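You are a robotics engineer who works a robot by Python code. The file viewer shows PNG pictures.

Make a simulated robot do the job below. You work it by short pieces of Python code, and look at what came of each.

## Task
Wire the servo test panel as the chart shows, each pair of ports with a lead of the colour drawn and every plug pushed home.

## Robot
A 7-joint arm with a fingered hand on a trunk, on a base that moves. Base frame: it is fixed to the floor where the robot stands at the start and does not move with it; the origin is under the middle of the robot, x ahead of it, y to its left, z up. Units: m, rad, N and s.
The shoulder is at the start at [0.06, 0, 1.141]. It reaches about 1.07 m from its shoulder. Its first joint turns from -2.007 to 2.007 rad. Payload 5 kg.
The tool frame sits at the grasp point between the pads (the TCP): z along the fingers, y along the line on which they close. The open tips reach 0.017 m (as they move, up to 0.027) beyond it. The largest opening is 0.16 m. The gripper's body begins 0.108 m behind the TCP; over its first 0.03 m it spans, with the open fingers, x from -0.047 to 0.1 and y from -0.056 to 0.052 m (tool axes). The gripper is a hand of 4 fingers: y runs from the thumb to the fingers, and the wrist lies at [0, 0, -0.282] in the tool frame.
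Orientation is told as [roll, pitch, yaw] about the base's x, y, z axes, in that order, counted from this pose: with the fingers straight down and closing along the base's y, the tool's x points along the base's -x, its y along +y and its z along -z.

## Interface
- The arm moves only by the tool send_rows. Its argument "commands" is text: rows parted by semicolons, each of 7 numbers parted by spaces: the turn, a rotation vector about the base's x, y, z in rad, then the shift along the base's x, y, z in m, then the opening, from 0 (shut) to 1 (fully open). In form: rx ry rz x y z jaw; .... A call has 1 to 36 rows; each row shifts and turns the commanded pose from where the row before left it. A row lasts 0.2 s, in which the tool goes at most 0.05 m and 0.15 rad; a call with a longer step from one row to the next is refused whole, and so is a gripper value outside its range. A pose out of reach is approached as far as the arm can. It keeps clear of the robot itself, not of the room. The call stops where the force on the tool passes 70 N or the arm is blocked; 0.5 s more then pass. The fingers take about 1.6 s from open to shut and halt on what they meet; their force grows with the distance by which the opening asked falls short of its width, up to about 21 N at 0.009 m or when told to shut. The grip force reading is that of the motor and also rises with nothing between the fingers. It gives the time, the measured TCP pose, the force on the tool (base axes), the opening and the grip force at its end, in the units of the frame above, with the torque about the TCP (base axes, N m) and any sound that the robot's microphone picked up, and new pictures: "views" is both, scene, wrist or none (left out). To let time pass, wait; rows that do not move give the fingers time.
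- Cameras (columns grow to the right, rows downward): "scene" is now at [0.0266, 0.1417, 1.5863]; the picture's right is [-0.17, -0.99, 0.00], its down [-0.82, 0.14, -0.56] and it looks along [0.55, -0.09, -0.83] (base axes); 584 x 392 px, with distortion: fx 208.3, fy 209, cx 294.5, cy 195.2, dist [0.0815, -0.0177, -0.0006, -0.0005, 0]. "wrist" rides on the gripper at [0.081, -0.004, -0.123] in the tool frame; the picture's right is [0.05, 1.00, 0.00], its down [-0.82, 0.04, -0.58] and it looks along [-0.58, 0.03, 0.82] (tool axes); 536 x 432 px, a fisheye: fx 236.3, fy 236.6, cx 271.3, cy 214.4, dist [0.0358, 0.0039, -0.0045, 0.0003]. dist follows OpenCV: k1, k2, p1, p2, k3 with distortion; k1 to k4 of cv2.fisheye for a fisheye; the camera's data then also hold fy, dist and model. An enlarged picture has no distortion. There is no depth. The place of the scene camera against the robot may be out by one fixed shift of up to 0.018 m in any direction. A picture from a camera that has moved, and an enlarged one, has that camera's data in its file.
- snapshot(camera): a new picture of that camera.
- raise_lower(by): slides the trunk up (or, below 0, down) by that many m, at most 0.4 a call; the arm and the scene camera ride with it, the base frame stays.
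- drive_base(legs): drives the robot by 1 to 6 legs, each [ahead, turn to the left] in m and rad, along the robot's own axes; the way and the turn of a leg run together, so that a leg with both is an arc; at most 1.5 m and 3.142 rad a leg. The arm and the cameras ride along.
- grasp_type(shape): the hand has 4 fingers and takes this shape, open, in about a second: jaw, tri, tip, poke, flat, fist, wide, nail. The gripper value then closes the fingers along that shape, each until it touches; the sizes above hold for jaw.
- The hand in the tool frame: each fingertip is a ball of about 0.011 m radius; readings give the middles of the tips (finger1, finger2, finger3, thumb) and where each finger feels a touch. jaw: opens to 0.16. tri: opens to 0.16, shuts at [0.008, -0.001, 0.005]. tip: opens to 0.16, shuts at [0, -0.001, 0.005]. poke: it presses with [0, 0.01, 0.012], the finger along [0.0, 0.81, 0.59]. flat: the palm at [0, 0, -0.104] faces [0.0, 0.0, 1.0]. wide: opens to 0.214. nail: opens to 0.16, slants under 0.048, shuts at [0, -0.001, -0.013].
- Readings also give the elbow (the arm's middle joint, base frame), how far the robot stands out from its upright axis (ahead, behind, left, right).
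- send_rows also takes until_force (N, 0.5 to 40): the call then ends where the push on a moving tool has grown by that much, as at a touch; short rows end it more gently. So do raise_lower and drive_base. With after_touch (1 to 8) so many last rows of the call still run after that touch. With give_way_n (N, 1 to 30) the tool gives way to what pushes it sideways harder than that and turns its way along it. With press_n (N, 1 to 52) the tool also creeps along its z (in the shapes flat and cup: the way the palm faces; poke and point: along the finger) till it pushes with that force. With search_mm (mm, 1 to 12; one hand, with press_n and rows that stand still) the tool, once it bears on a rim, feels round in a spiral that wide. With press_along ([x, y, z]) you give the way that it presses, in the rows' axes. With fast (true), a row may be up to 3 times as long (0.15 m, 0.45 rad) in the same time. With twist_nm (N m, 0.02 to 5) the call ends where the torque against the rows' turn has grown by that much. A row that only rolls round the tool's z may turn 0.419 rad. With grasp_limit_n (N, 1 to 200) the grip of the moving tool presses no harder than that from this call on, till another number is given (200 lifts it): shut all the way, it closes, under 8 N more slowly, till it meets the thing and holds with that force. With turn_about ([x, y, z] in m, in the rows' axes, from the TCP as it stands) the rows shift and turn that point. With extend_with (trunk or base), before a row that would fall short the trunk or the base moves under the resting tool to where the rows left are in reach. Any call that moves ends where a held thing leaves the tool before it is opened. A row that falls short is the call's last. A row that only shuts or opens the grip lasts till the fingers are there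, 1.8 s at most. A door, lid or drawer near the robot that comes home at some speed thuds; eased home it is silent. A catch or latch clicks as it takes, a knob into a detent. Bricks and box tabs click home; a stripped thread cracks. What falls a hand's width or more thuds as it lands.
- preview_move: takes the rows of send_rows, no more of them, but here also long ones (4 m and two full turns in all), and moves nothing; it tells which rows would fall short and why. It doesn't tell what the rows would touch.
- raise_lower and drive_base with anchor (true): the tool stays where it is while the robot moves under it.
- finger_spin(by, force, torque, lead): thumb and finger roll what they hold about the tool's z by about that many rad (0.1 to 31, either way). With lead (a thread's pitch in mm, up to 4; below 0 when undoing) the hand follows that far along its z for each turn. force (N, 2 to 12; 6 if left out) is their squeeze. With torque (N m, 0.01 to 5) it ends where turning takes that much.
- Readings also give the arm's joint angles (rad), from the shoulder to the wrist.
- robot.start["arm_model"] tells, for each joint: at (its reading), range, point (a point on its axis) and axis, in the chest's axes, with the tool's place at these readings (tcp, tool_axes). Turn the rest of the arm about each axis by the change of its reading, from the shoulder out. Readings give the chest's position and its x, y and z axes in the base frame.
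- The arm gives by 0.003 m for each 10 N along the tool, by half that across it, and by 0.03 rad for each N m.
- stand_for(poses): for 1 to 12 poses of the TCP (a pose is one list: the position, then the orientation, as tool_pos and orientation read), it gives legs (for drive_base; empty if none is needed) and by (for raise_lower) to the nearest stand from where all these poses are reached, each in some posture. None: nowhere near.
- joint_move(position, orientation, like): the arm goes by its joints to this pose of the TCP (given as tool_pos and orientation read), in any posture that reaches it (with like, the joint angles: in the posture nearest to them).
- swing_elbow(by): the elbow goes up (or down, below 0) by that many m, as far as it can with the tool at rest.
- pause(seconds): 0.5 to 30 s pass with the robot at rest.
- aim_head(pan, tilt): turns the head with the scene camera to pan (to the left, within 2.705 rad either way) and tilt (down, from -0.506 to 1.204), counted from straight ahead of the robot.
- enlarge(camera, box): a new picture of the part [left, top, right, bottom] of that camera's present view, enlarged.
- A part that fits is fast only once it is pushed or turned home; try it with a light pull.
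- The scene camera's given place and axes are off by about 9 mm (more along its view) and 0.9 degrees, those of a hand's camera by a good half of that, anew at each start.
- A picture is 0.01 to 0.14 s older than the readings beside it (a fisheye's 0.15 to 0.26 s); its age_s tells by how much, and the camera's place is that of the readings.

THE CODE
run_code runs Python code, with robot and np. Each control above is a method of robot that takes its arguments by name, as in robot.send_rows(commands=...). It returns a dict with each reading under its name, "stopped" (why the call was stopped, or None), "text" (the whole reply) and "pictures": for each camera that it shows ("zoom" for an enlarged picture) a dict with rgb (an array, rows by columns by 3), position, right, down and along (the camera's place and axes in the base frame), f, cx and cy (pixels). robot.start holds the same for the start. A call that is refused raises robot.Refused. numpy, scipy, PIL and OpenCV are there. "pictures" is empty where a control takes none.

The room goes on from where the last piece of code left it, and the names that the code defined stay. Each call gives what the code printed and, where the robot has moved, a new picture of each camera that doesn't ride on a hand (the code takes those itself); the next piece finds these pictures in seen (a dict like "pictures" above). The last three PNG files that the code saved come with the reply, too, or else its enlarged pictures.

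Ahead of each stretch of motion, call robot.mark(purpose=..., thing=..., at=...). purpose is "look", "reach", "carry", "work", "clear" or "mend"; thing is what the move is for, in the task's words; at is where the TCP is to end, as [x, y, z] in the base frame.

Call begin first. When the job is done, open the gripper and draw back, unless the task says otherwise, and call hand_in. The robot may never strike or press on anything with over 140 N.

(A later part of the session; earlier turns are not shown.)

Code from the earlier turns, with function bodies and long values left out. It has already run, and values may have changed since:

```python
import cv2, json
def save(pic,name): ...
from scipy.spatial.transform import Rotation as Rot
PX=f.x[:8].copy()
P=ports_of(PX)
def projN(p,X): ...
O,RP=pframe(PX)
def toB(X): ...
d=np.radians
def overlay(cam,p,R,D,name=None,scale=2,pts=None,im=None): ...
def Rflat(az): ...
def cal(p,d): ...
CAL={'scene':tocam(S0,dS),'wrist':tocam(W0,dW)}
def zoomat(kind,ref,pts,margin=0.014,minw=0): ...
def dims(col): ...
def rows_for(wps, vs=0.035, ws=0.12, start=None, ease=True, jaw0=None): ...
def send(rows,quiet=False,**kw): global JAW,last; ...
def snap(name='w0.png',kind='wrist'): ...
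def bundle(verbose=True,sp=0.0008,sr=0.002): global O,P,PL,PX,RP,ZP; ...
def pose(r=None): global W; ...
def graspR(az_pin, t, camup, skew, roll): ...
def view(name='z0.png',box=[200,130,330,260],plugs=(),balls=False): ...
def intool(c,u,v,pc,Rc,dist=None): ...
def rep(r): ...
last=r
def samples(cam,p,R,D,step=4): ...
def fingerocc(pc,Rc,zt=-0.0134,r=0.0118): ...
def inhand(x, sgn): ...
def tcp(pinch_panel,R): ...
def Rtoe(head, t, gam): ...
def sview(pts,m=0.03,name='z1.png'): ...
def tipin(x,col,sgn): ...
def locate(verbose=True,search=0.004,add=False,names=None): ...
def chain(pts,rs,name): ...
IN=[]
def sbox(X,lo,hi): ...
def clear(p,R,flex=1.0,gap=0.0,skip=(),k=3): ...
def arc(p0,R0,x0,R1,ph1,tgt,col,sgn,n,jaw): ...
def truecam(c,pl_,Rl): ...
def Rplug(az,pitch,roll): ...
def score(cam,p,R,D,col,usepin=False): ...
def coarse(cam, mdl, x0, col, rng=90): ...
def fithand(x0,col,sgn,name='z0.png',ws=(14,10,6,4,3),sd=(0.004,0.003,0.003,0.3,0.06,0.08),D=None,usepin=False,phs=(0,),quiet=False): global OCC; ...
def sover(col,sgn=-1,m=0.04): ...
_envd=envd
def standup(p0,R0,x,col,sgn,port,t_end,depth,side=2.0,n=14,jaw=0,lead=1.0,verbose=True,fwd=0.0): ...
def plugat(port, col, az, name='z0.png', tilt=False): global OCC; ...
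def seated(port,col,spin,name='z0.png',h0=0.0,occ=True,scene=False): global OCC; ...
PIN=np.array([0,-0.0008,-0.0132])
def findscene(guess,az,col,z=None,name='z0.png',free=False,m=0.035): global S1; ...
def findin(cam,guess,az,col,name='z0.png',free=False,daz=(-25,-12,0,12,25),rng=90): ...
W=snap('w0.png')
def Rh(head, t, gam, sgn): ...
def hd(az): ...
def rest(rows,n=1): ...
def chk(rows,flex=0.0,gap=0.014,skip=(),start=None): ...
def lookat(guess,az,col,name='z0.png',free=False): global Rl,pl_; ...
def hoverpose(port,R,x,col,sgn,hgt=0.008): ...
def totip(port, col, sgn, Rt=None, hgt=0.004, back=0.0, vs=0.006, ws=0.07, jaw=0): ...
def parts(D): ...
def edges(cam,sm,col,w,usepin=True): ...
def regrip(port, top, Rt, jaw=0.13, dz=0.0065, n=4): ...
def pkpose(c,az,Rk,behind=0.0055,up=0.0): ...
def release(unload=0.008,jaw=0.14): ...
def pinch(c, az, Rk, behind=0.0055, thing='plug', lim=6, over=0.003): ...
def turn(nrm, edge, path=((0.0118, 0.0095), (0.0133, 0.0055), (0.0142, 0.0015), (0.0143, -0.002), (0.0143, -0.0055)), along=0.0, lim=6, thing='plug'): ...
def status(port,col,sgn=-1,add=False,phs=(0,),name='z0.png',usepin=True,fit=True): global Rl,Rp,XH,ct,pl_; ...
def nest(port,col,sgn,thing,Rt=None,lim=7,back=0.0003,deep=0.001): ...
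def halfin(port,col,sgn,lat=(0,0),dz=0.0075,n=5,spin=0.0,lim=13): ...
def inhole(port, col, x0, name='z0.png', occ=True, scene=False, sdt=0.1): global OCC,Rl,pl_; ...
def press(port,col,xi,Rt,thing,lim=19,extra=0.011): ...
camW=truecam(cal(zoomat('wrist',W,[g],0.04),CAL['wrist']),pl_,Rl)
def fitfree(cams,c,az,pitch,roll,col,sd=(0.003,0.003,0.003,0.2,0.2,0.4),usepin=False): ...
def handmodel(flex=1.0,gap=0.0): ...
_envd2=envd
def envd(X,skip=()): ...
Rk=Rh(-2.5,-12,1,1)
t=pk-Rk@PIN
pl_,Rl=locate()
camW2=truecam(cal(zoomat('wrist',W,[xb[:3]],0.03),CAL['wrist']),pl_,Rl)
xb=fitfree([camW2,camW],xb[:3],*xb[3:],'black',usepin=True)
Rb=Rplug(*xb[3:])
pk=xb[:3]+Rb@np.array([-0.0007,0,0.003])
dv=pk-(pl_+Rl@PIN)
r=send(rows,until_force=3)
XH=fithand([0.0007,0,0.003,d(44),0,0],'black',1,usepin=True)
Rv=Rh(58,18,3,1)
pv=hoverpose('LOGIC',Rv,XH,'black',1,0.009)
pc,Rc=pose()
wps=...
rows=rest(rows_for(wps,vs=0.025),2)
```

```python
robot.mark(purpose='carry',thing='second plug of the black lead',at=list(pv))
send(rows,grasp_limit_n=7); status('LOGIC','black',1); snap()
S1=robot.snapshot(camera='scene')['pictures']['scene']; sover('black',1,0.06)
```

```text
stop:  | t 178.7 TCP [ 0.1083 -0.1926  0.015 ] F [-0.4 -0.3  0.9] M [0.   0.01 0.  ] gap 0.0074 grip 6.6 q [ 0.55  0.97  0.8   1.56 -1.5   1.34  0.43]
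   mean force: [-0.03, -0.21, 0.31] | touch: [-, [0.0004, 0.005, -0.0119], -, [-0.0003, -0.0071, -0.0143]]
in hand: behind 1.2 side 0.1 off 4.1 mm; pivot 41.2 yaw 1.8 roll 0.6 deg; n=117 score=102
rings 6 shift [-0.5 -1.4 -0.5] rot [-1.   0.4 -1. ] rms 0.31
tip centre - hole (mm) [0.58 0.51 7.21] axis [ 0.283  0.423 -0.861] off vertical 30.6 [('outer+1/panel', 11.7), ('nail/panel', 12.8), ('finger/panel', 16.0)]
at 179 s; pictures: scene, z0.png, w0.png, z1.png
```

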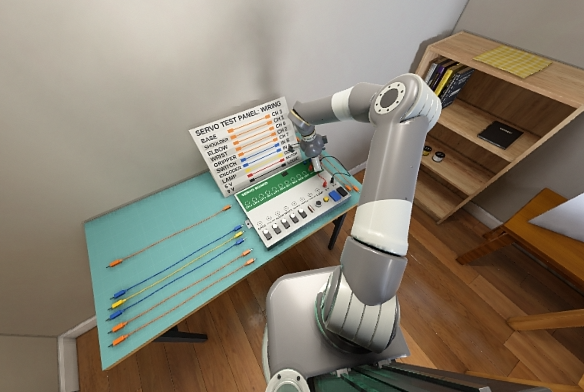

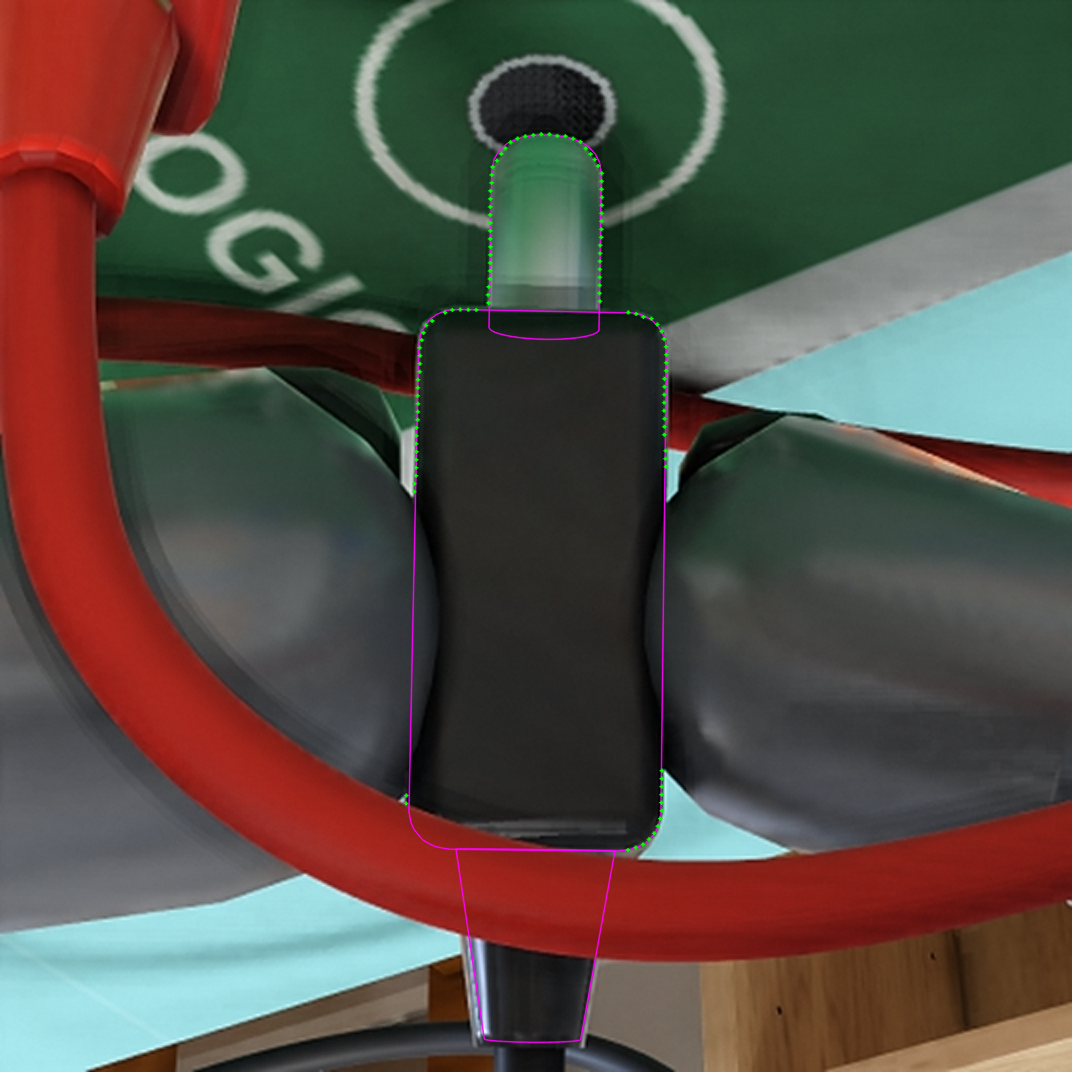

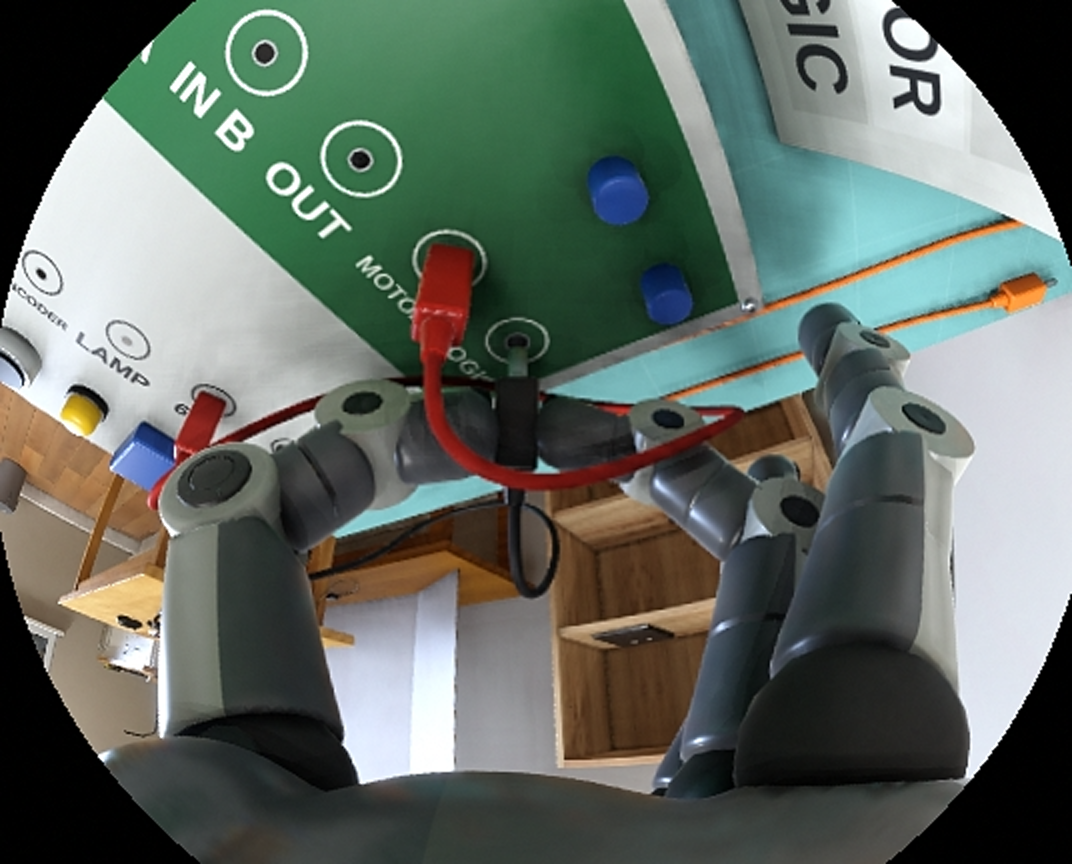

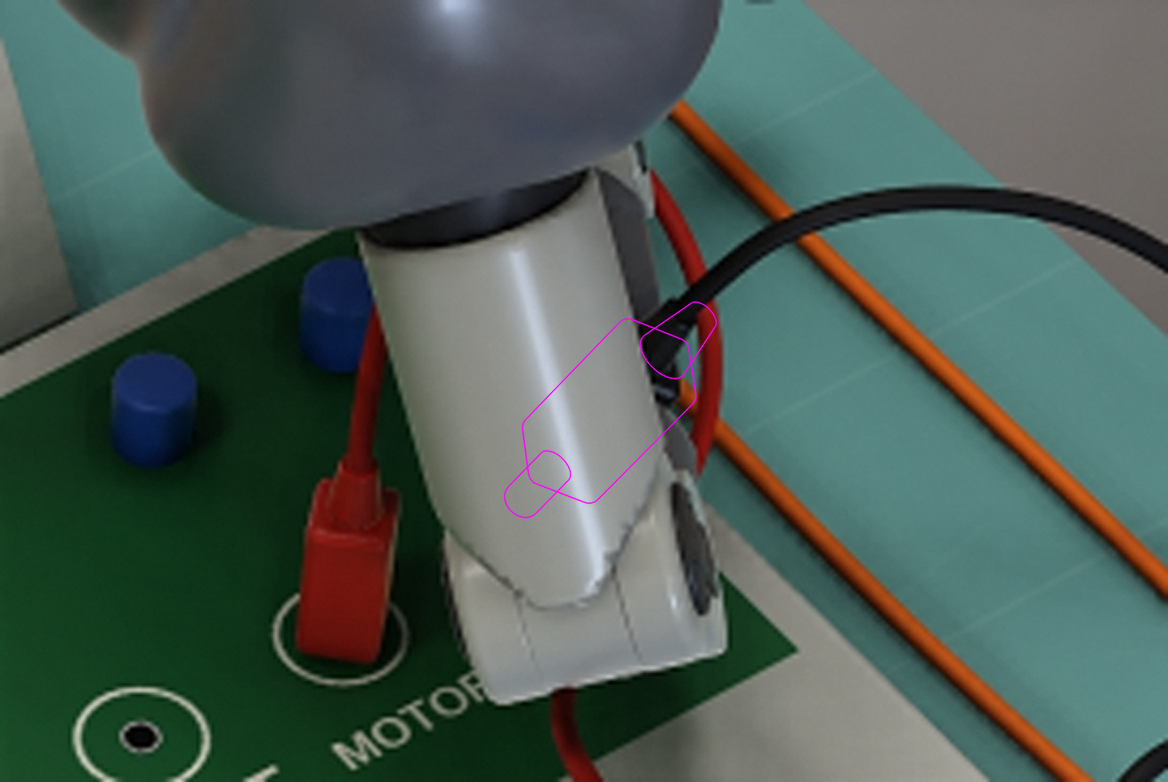

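```python
XH[3]=d(42.5); XH[2]=0.0036
def nest(port,col,sgn,thing,Rt=None,lim=6,back=0.0,deep=0.0015):
    r1=totip(port,col,sgn,Rt,0.003,back=back,vs=0.004); rows=np.r_[r1,[[0,0,0,0,0,-(0.003+deep)/3,0]]*3]
    robot.mark(purpose='work',thing=thing,at=list(hoverpose(port,Rl if Rt is None else Rt,XH,col,sgn,0.0)))
    send(rest(rows,2),grasp_limit_n=lim,until_force=3); status(port,col,sgn,fit=False)
    cam=truecam(cal(zoomat('wrist',W,[P[port],pl_+Rl@PIN],0.012),CAL['wrist']),pl_,Rl); p_,R_=inhand(XH,sgn); overlay(cam,pl_+Rl@p_,Rl@R_,dims(col),name='z0.png')
nest('LOGIC','black',1,'second plug of the black lead into LOGIC',Rt=Rh(58,22,3,1))
```

```text
stop: stopped in row 6: the force on the tool changed by as much as was aske | t 180.6 TCP [ 0.1087 -0.1944  0.008 ] F [-0.3 -0.2  0.9] M [ 0.02 -0.03  0.  ] gap 0.0075 grip 5.6 q [ 0.49  0.98  0.75  1.55 -1.53  1.37  0.46]
   touch: [-, [0.0003, 0.0056, -0.0126], -, [0.0002, -0.0069, -0.0145]]
rings 6 shift [ 0.6 -1.  -1. ] rot [-0.7 -0.1 -0.6] rms 0.3
tip centre - hole (mm) [-0.24 -1.3   0.3 ] axis [ 0.241  0.359 -0.902] off vertical 25.6 [('nail/panel', 6.1), ('outer+1/panel', 9.4), ('finger/panel', 9.4)]
at 181 s; pictures: scene, z0.png
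```

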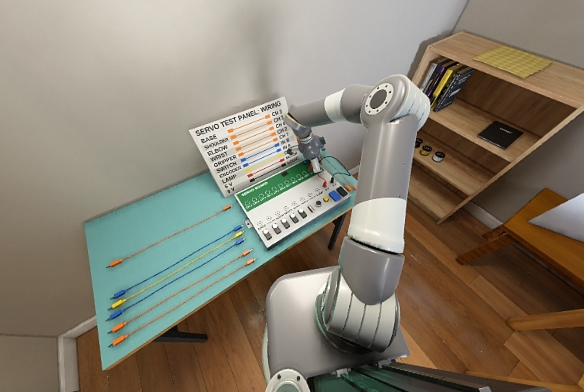

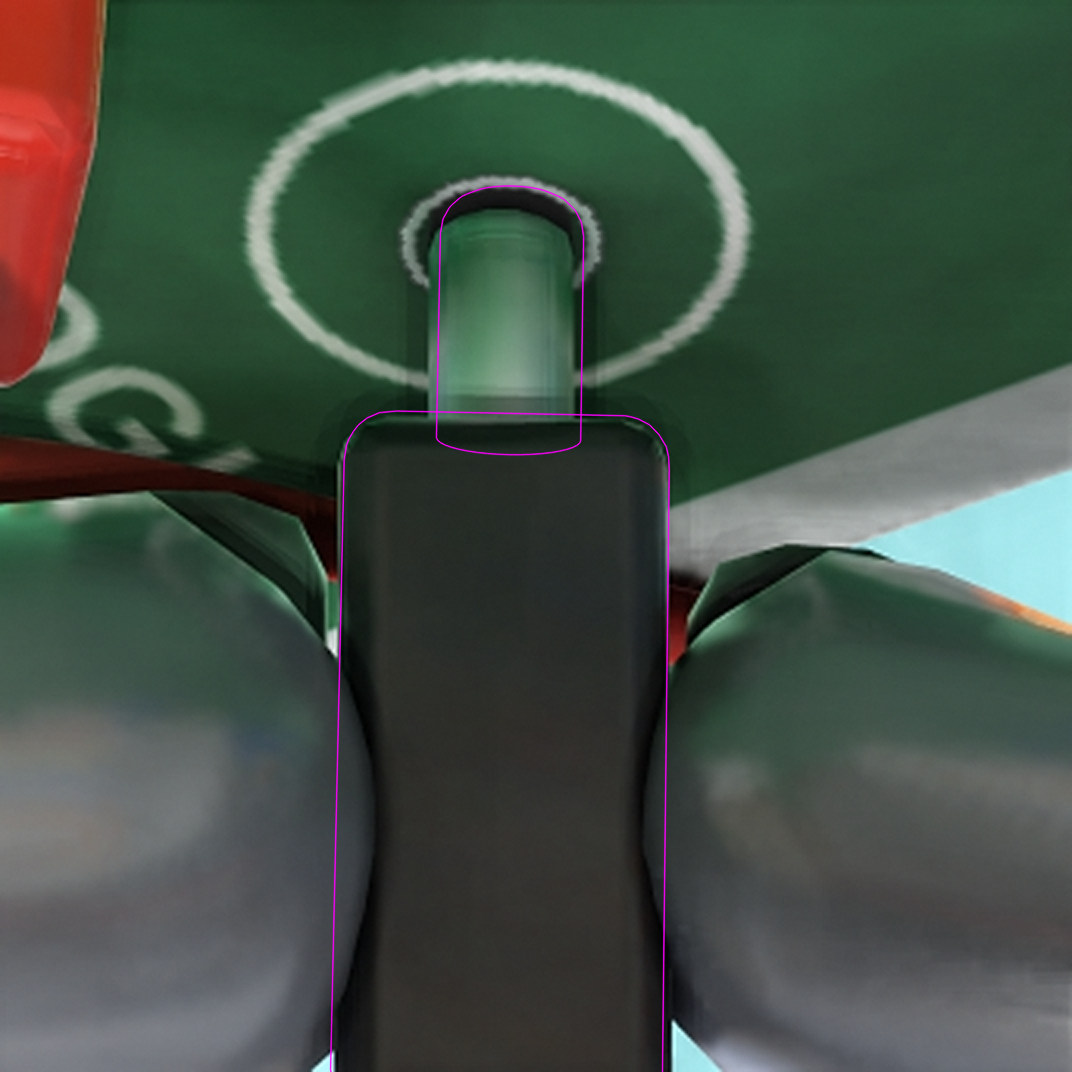

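```python
rows,x1=standup(pl_,Rl,XH,'black',1,'LOGIC',t_end=3,depth=0.0008,side=1.0,n=8,lead=1.1)
send(rest(rows,2),grasp_limit_n=5,until_force=8); XH=x1
xi=inhole('LOGIC','black',[0.0075,PX[3]+d(58),0,0])
```

```text
pivot by 45 [('nail/panel', 6.1), ('nail/panel', 6.7), ('nail/panel', 6.9), ('nail/panel', 6.8), ('thumb/MOTOR', 6.6)]
stop:  | t 182.8 TCP [ 0.1162 -0.1818  0.008 ] F [ 0.6 -0.8 -0.4] M [-0.01  0.01 -0.02] gap 0.0047 grip 4.8 q [ 0.72  1.02  0.92  1.57 -1.33  1.2   0.34]
   mean force: [0.36, -0.51, 0.67] | touch: [-, [-0.0008, 0.0051, -0.0047], -, [0.0, -0.0073, -0.0081]]
LOGIC gap 12.90 mm spin 58 tilt u 7.0 v 9.4 deg n 39 score 32 pinch [ 2.5  3.4 21.6]
at 183 s; pictures: scene, z0.png
```

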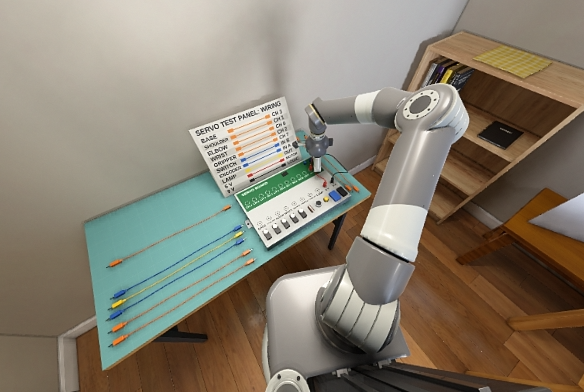

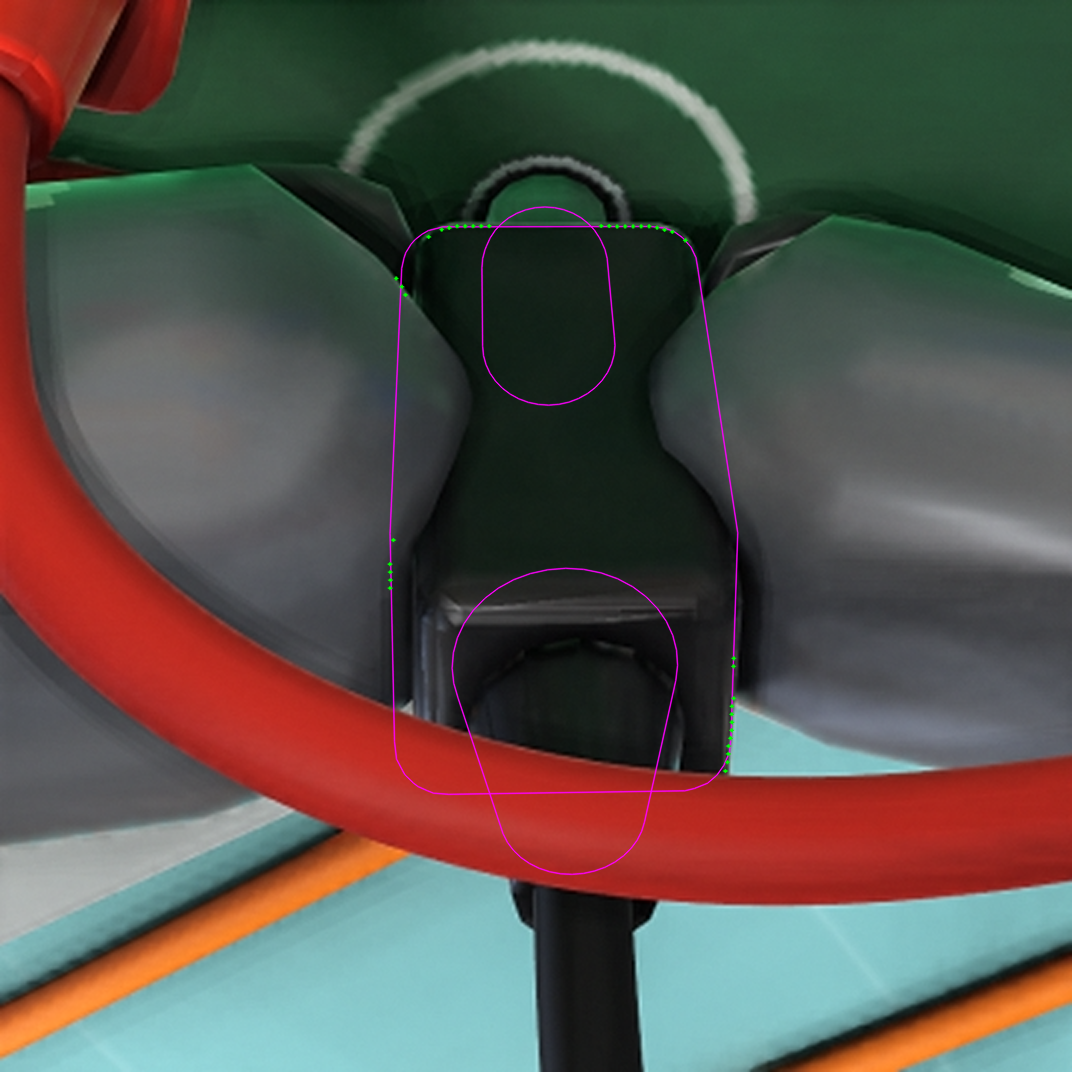

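```python
def mdlin(port,col,x):
    R=Rot.from_rotvec(RP@np.array([-x[3],x[2],0])).as_matrix()@Rflat(x[1])@Rot.from_euler('y',np.pi/2).as_matrix(); return P[port]-R[:,0]*(0.013+x[0]),R,dims(col)
cam=truecam(cal(zoomat('wrist',W,[P['LOGIC'],P['LOGIC']+[0,0,0.04]],0.012),CAL['wrist']),pl_,Rl)
for k,tl in enumerate((0,-5)):
    x=[0.0078,PX[3]+d(58),d(tl)*np.cos(d(58)),d(tl)*np.sin(d(58))]; p_,R_,D_=mdlin('LOGIC','black',x); im=overlay(cam,p_,R_,D_)
    top=np.array([[-0.013,a*0.0055,b*0.0055] for a,b in((1,1),(1,-1),(-1,-1),(-1,1))])@R_.T+p_
    cv2.polylines(im,[np.round((projN(cam,top)+0.5)*2-0.5).astype(np.int32)],True,(0,255,255),1,cv2.LINE_AA); save(im,'z%d.png'%k)
print(last['fingertips'])
```

```text
[[0.0293, 0.0993, 0.0027], [0.0001, 0.0115, -0.0117], [-0.0295, 0.1003, 0.0021], [0.0001, -0.0161, -0.0132]]
at 183 s; pictures: z0.png, z1.png
```

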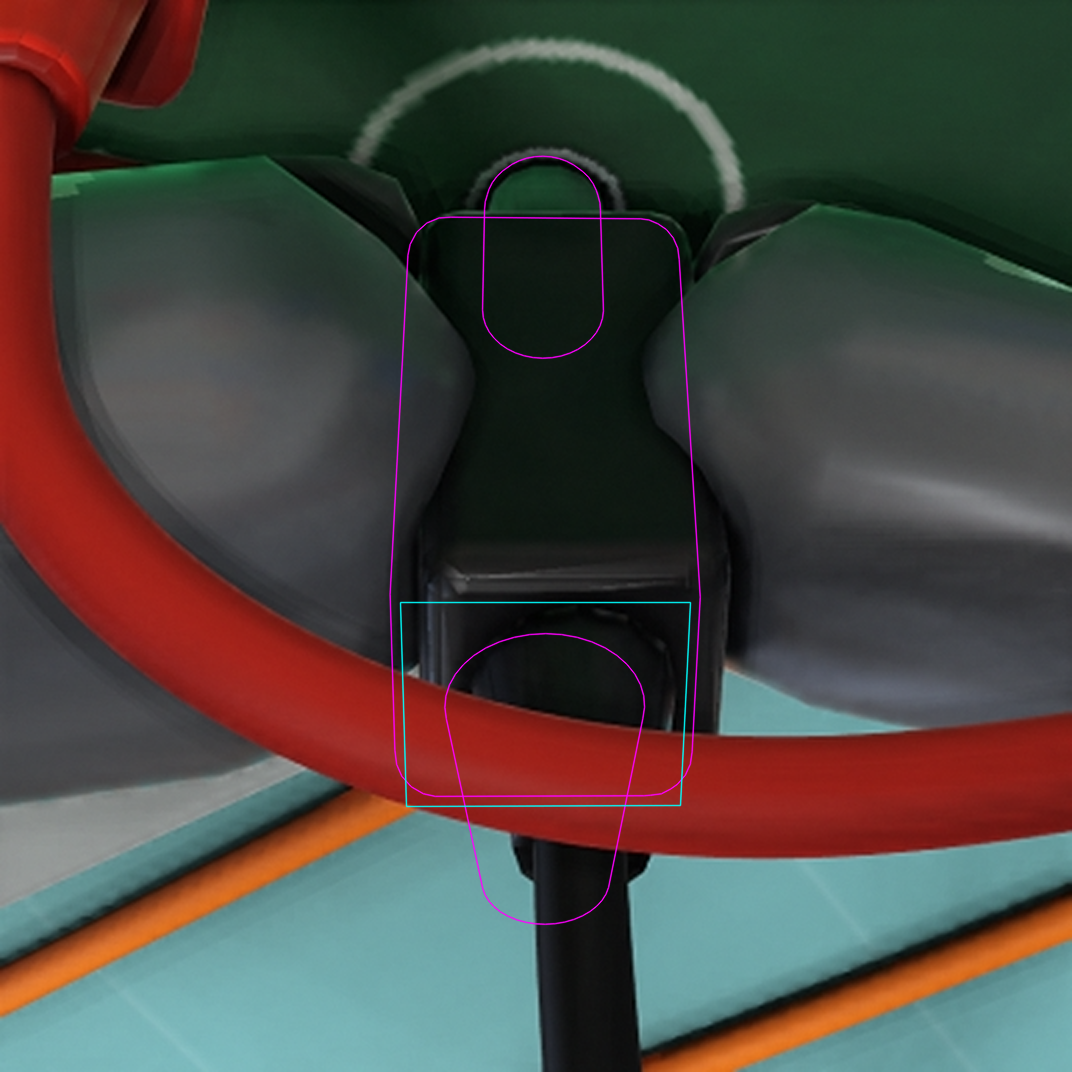

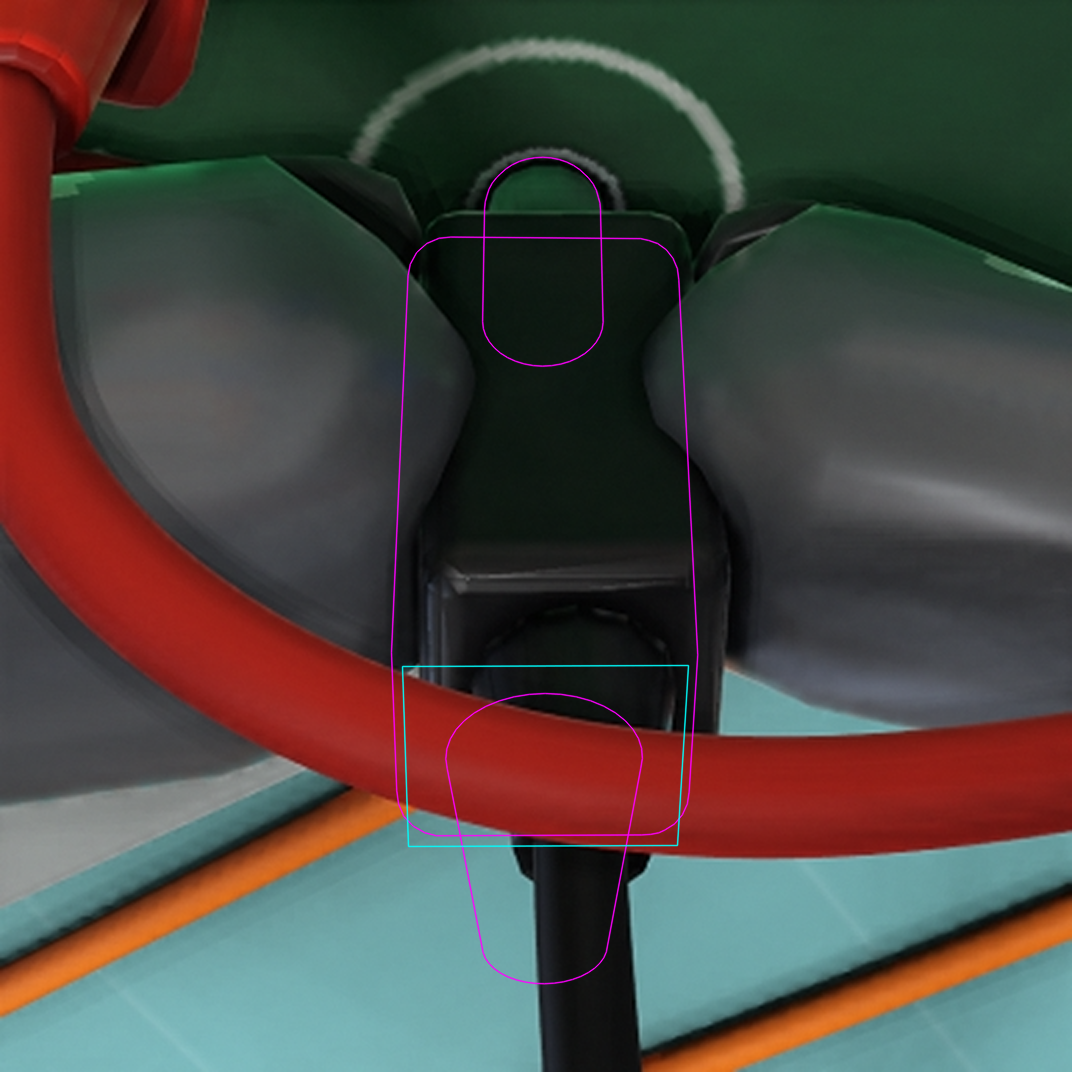

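```python
lat=RP@(-hd(58)*0.0005-hd(-32)*0.0006)
rows=np.array([[0,0,0,0,0,0,0],np.r_[0,0,0,lat+[0,0,-0.0015],0]]+[[0,0,0,0,0,-0.002,0]]*7,float)
r=send(rest(rows,1),grasp_limit_n=200,until_force=19); print(last['fingertips'])
pl_,Rl=locate(); print(((pl_+Rl@PIN-P['LOGIC'])@RP*1000).round(1))
cam=truecam(cal(zoomat('wrist',W,[P['LOGIC'],P['LOGIC']+[0,0,0.03]],0.012),CAL['wrist']),pl_,Rl); overlay(cam,*mdlin('LOGIC','black',[0,PX[3]+d(58),0,0]),name='z0.png');
```

```text
stop:  | t 185.0 TCP [ 0.1151 -0.1806 -0.0025] F [-2.4  1.3 14.3] M [0.1  0.14 0.  ] gap 0.0043 grip 21.0 q [ 0.72  1.04  0.93  1.57 -1.36  1.2   0.36]
   touch: [-, [-0.0004, 0.0065, -0.0117], -, [-0.0007, -0.0053, -0.0057]]
[[0.0293, 0.0955, 0.0044], [0.0005, 0.0107, -0.0125], [-0.03, 0.0947, 0.0044], [-0.0003, -0.0152, -0.0159]]
rings 5 shift [ 0.5 -0.5 -0.5] rot [-0.4 -2.4 -1.1] rms 0.26
[ 1.   4.3 10.5]
at 185 s; pictures: scene, z0.png
```

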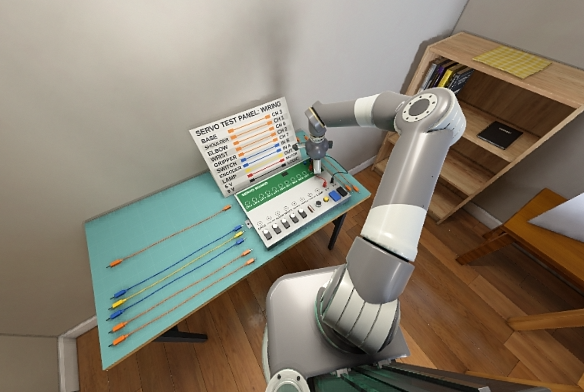

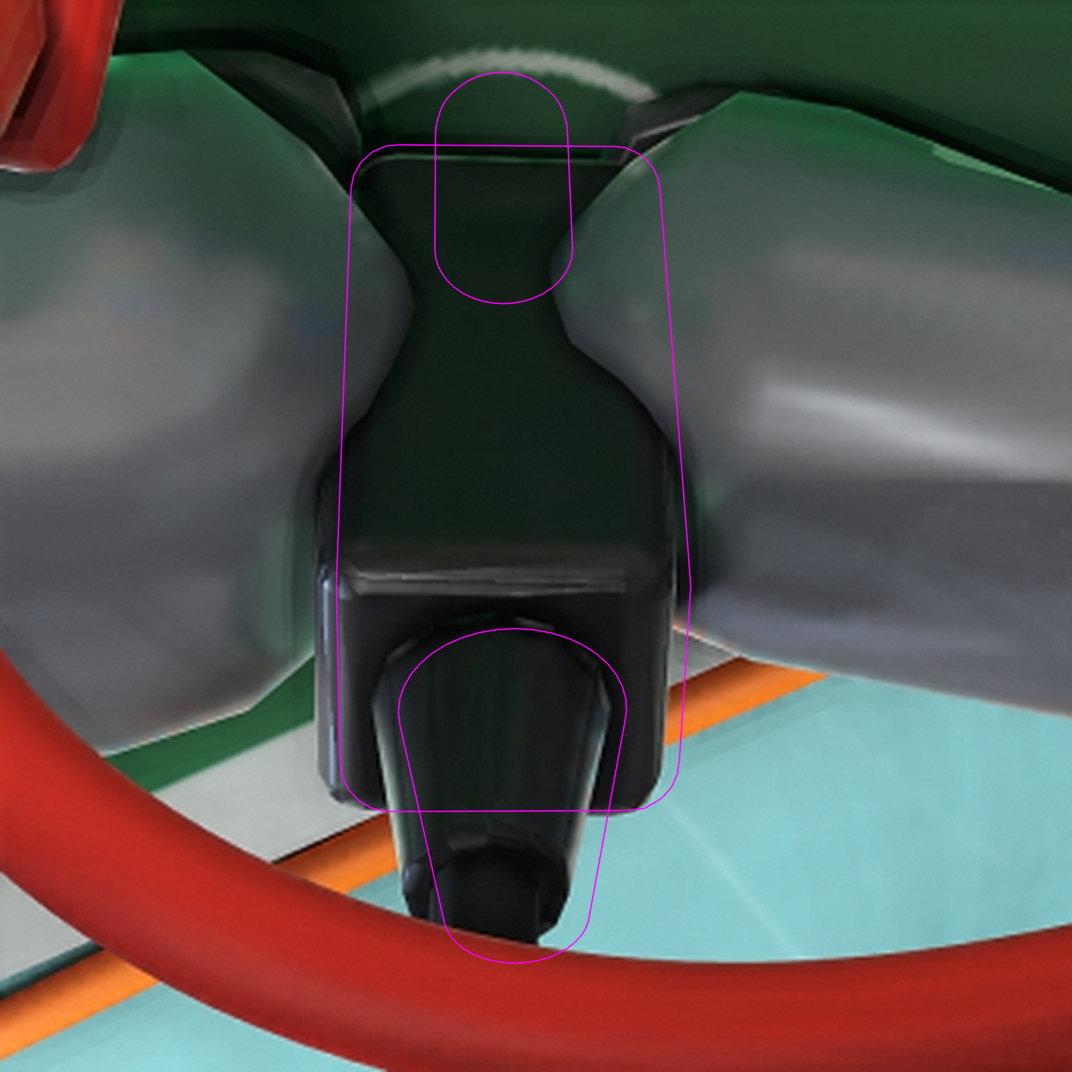

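```python
def press(port,col,xi,Rt,thing,lim=19,extra=0.011,force=False):
    rows=regrip(port,0.026+xi[0],Rt); rows[0,5]=max(0,last['contact_force'][2])*0.00036; chk(rows,flex=0,gap=0.011,start=(pl_-[0,0,rows[0,5]],Rl),skip=(port,))
    robot.mark(purpose='work',thing=thing,at=list(P[port]+[0,0,0.0326]-Rt@PIN))
    send(rest(rows,2),grasp_limit_n=200); x=inhole(port,col,[xi[0],xi[1],0,0],name='z1.png')
    if not force and (abs(x[0]-xi[0])>0.0025 or np.hypot(*x[2:])>d(10)): print('CHECK'); return None
    return press2(port,col,lim,extra)
def press2(port,col,lim=19,extra=0.011):
    pp=pl_+Rl@PIN; e=(P[port]-pp)*[1,1,0]; dz=(pp-P[port])[2]-0.0315+extra; n=int(np.ceil(dz/0.002))
    rows=np.array([[0,0,0,0,0,0,0]]+[np.r_[0,0,0,(e/3 if i<3 else e*0)+[0,0,-dz/n],0] for i in range(n)],float)
    r=send(rest(rows,1),grasp_limit_n=200,until_force=lim); sp=np.arctan2(Rl[1,0],Rl[0,0]); x=inhole(port,col,[0,sp,0,0],sdt=0.01)
    if 'snap' in r['text'] and port not in IN: IN.append(port)
    print(IN); return x
xs=press('LOGIC','black',[0.001,PX[3]+d(58)],Rh(58,0,2.5,1),'second plug of the black lead into LOGIC',force=True); snap()
```

```text
n 5 clear [('nail/panel', -2.9), ('nail/panel', 5.3), ('thumb/MOTOR', 8.7)] end thumb/MOTOR 11.8
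stop:  | t 186.7 TCP [ 0.1144 -0.1859  0.0209] F [ 0.2 -0.1 -0.5] M [-0.02 -0.01  0.02] gap 0.0212 grip 0.1 q [ 0.77  1.02  0.97  1.57 -1.3   1.22  0.27]
   mean force: [0.16, -0.46, 0.16]
LOGIC gap 3.14 mm spin 59 tilt u 2.0 v 2.0 deg n 86 score 58 pinch [ 0.  -1.6 33.3]
stop:  | t 189.8 TCP [ 0.1153 -0.1842  0.0155] F [ 0.5 -1.2 14.8] M [ 0.    0.01 -0.04] gap 0.0103 grip 12.5 q [ 0.77  1.03  0.96  1.56 -1.3   1.2   0.26]
   touch: [-, [0.0014, 0.0056, -0.0088], -, [-0.0004, -0.0066, -0.0089]] | heard: snap
LOGIC gap -0.02 mm spin 59 tilt u 2.2 v -1.3 deg n 100 score 69 pinch [ 0.7 -0.1 27.3]
['6V', 'MOTOR', '9V', 'LOGIC']
at 190 s; pictures: scene, z1.png, z0.png, w0.png
```

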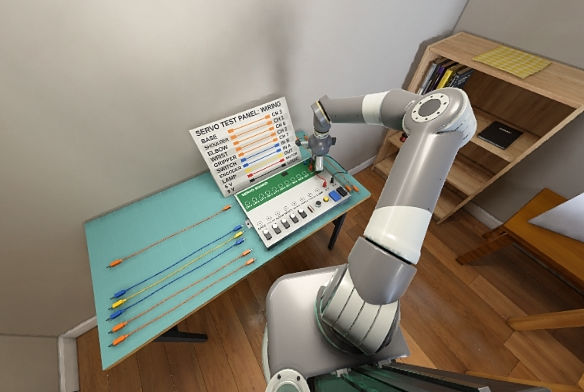

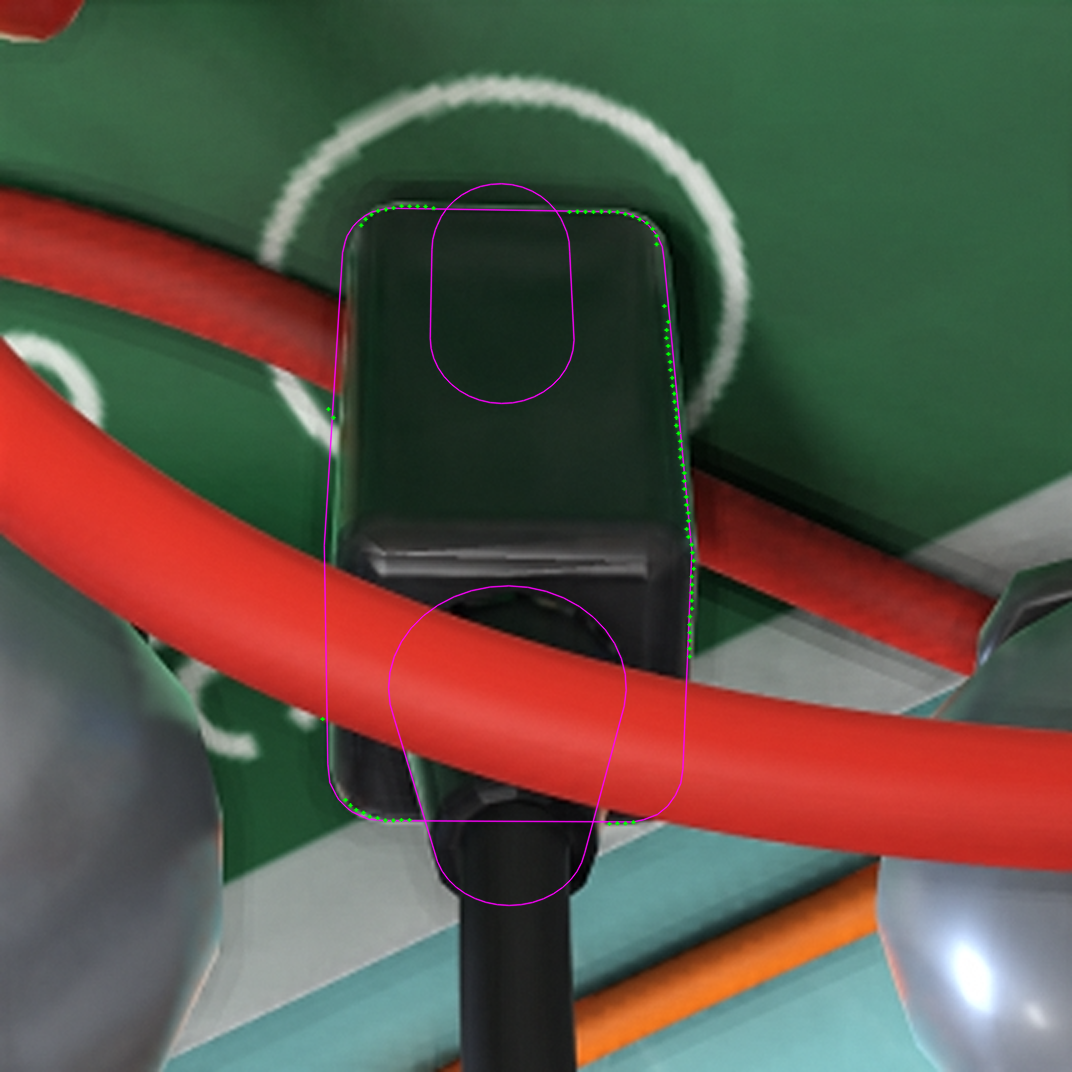

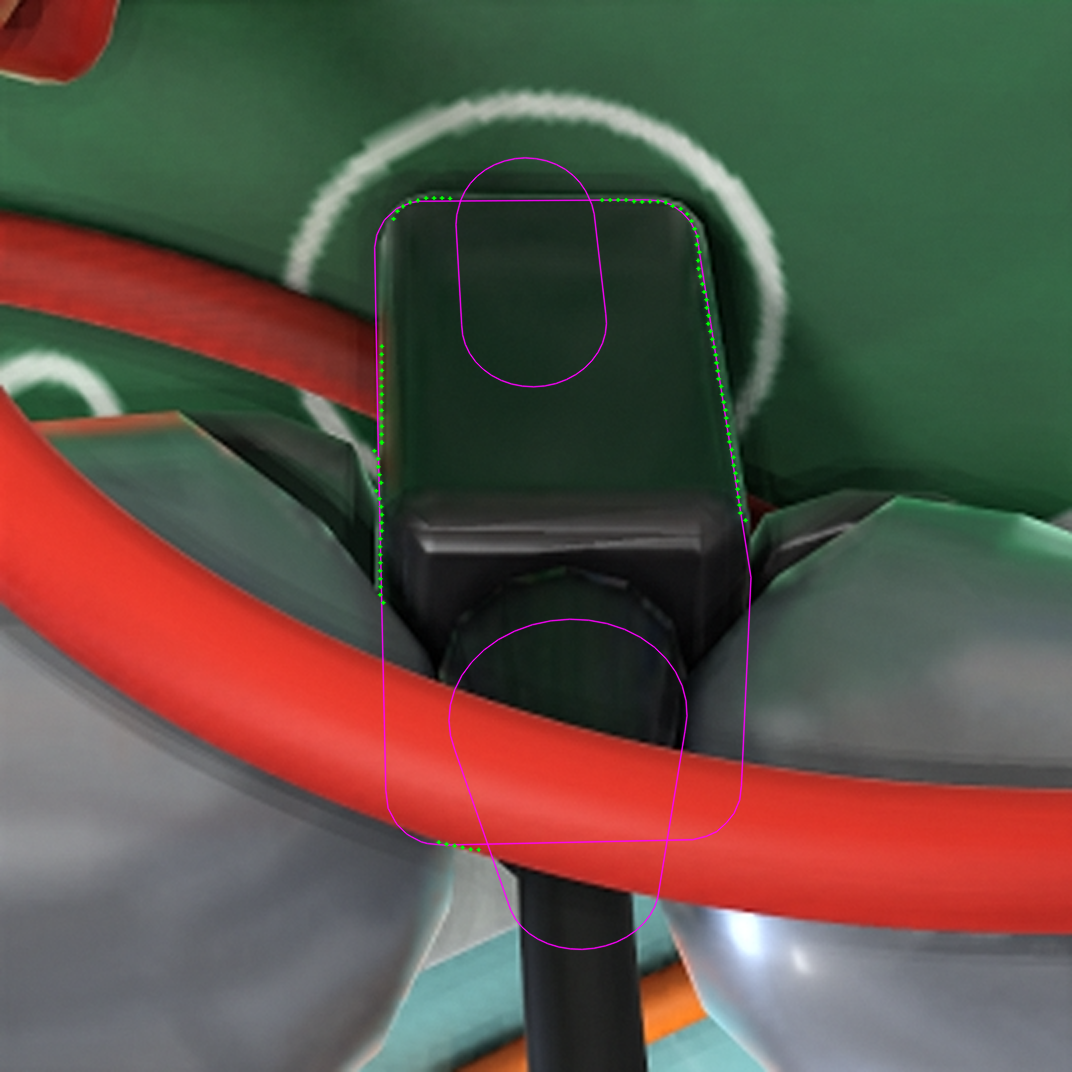

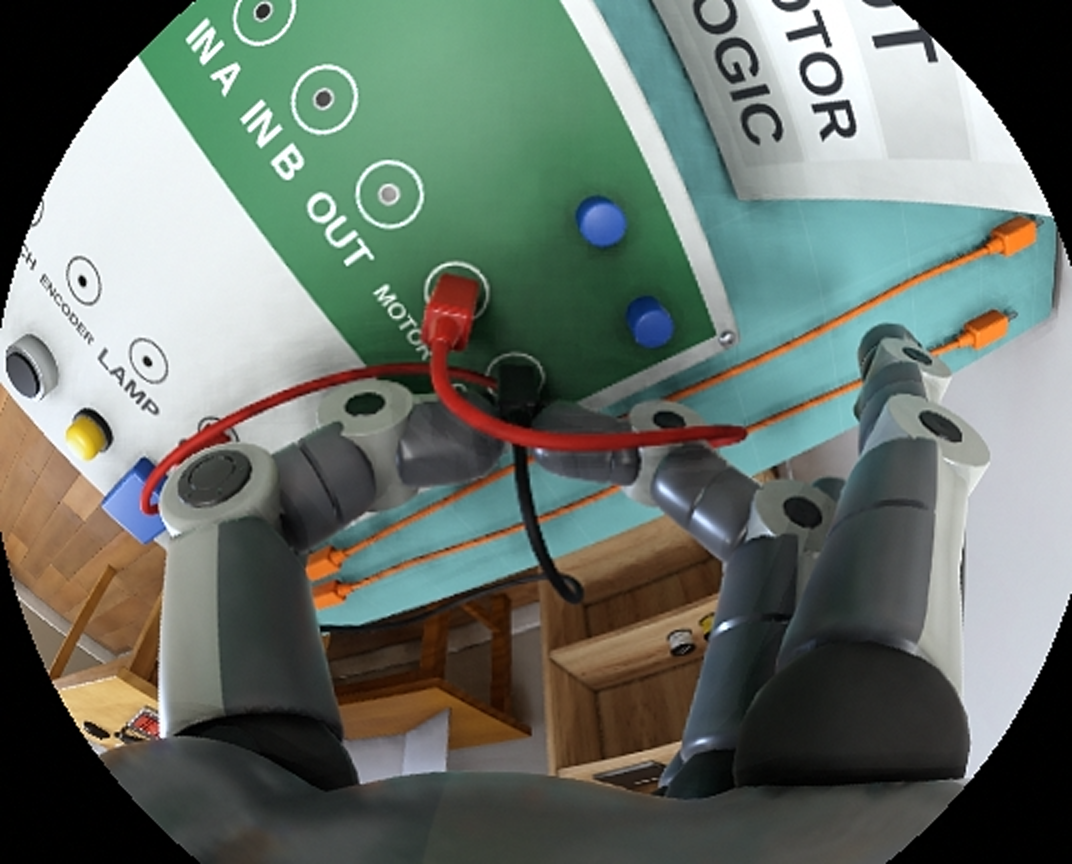

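```python
robot.mark(purpose='clear',thing='black plug in LOGIC',at=list(pose()[0]+[0,0,0.011]))
send(rest(release(0.007),2))
x=inhole('LOGIC','black',[0.0,PX[3]+d(59),0.03,0.03],name='z0.png'); snap()
S1=robot.snapshot(camera='scene')['pictures']['scene']; cam=sview([P['LOGIC']],0.04,'z1.png')
```

```text
stop:  | t 191.1 TCP [ 0.1156 -0.1828  0.025 ] F [-0.4 -0.2  0.1] M [-0.02  0.01  0.  ] gap 0.0228 grip 0.1 q [ 0.77  1.02  0.97  1.57 -1.28  1.22  0.25]
   mean force: [0.21, -0.12, 0.34]
LOGIC gap 1.13 mm spin 61 tilt u 4.8 v 3.4 deg n 95 score 75 pinch [ 0.2  1.  37.3]
at 191 s; pictures: scene, z0.png, w0.png, z1.png
```

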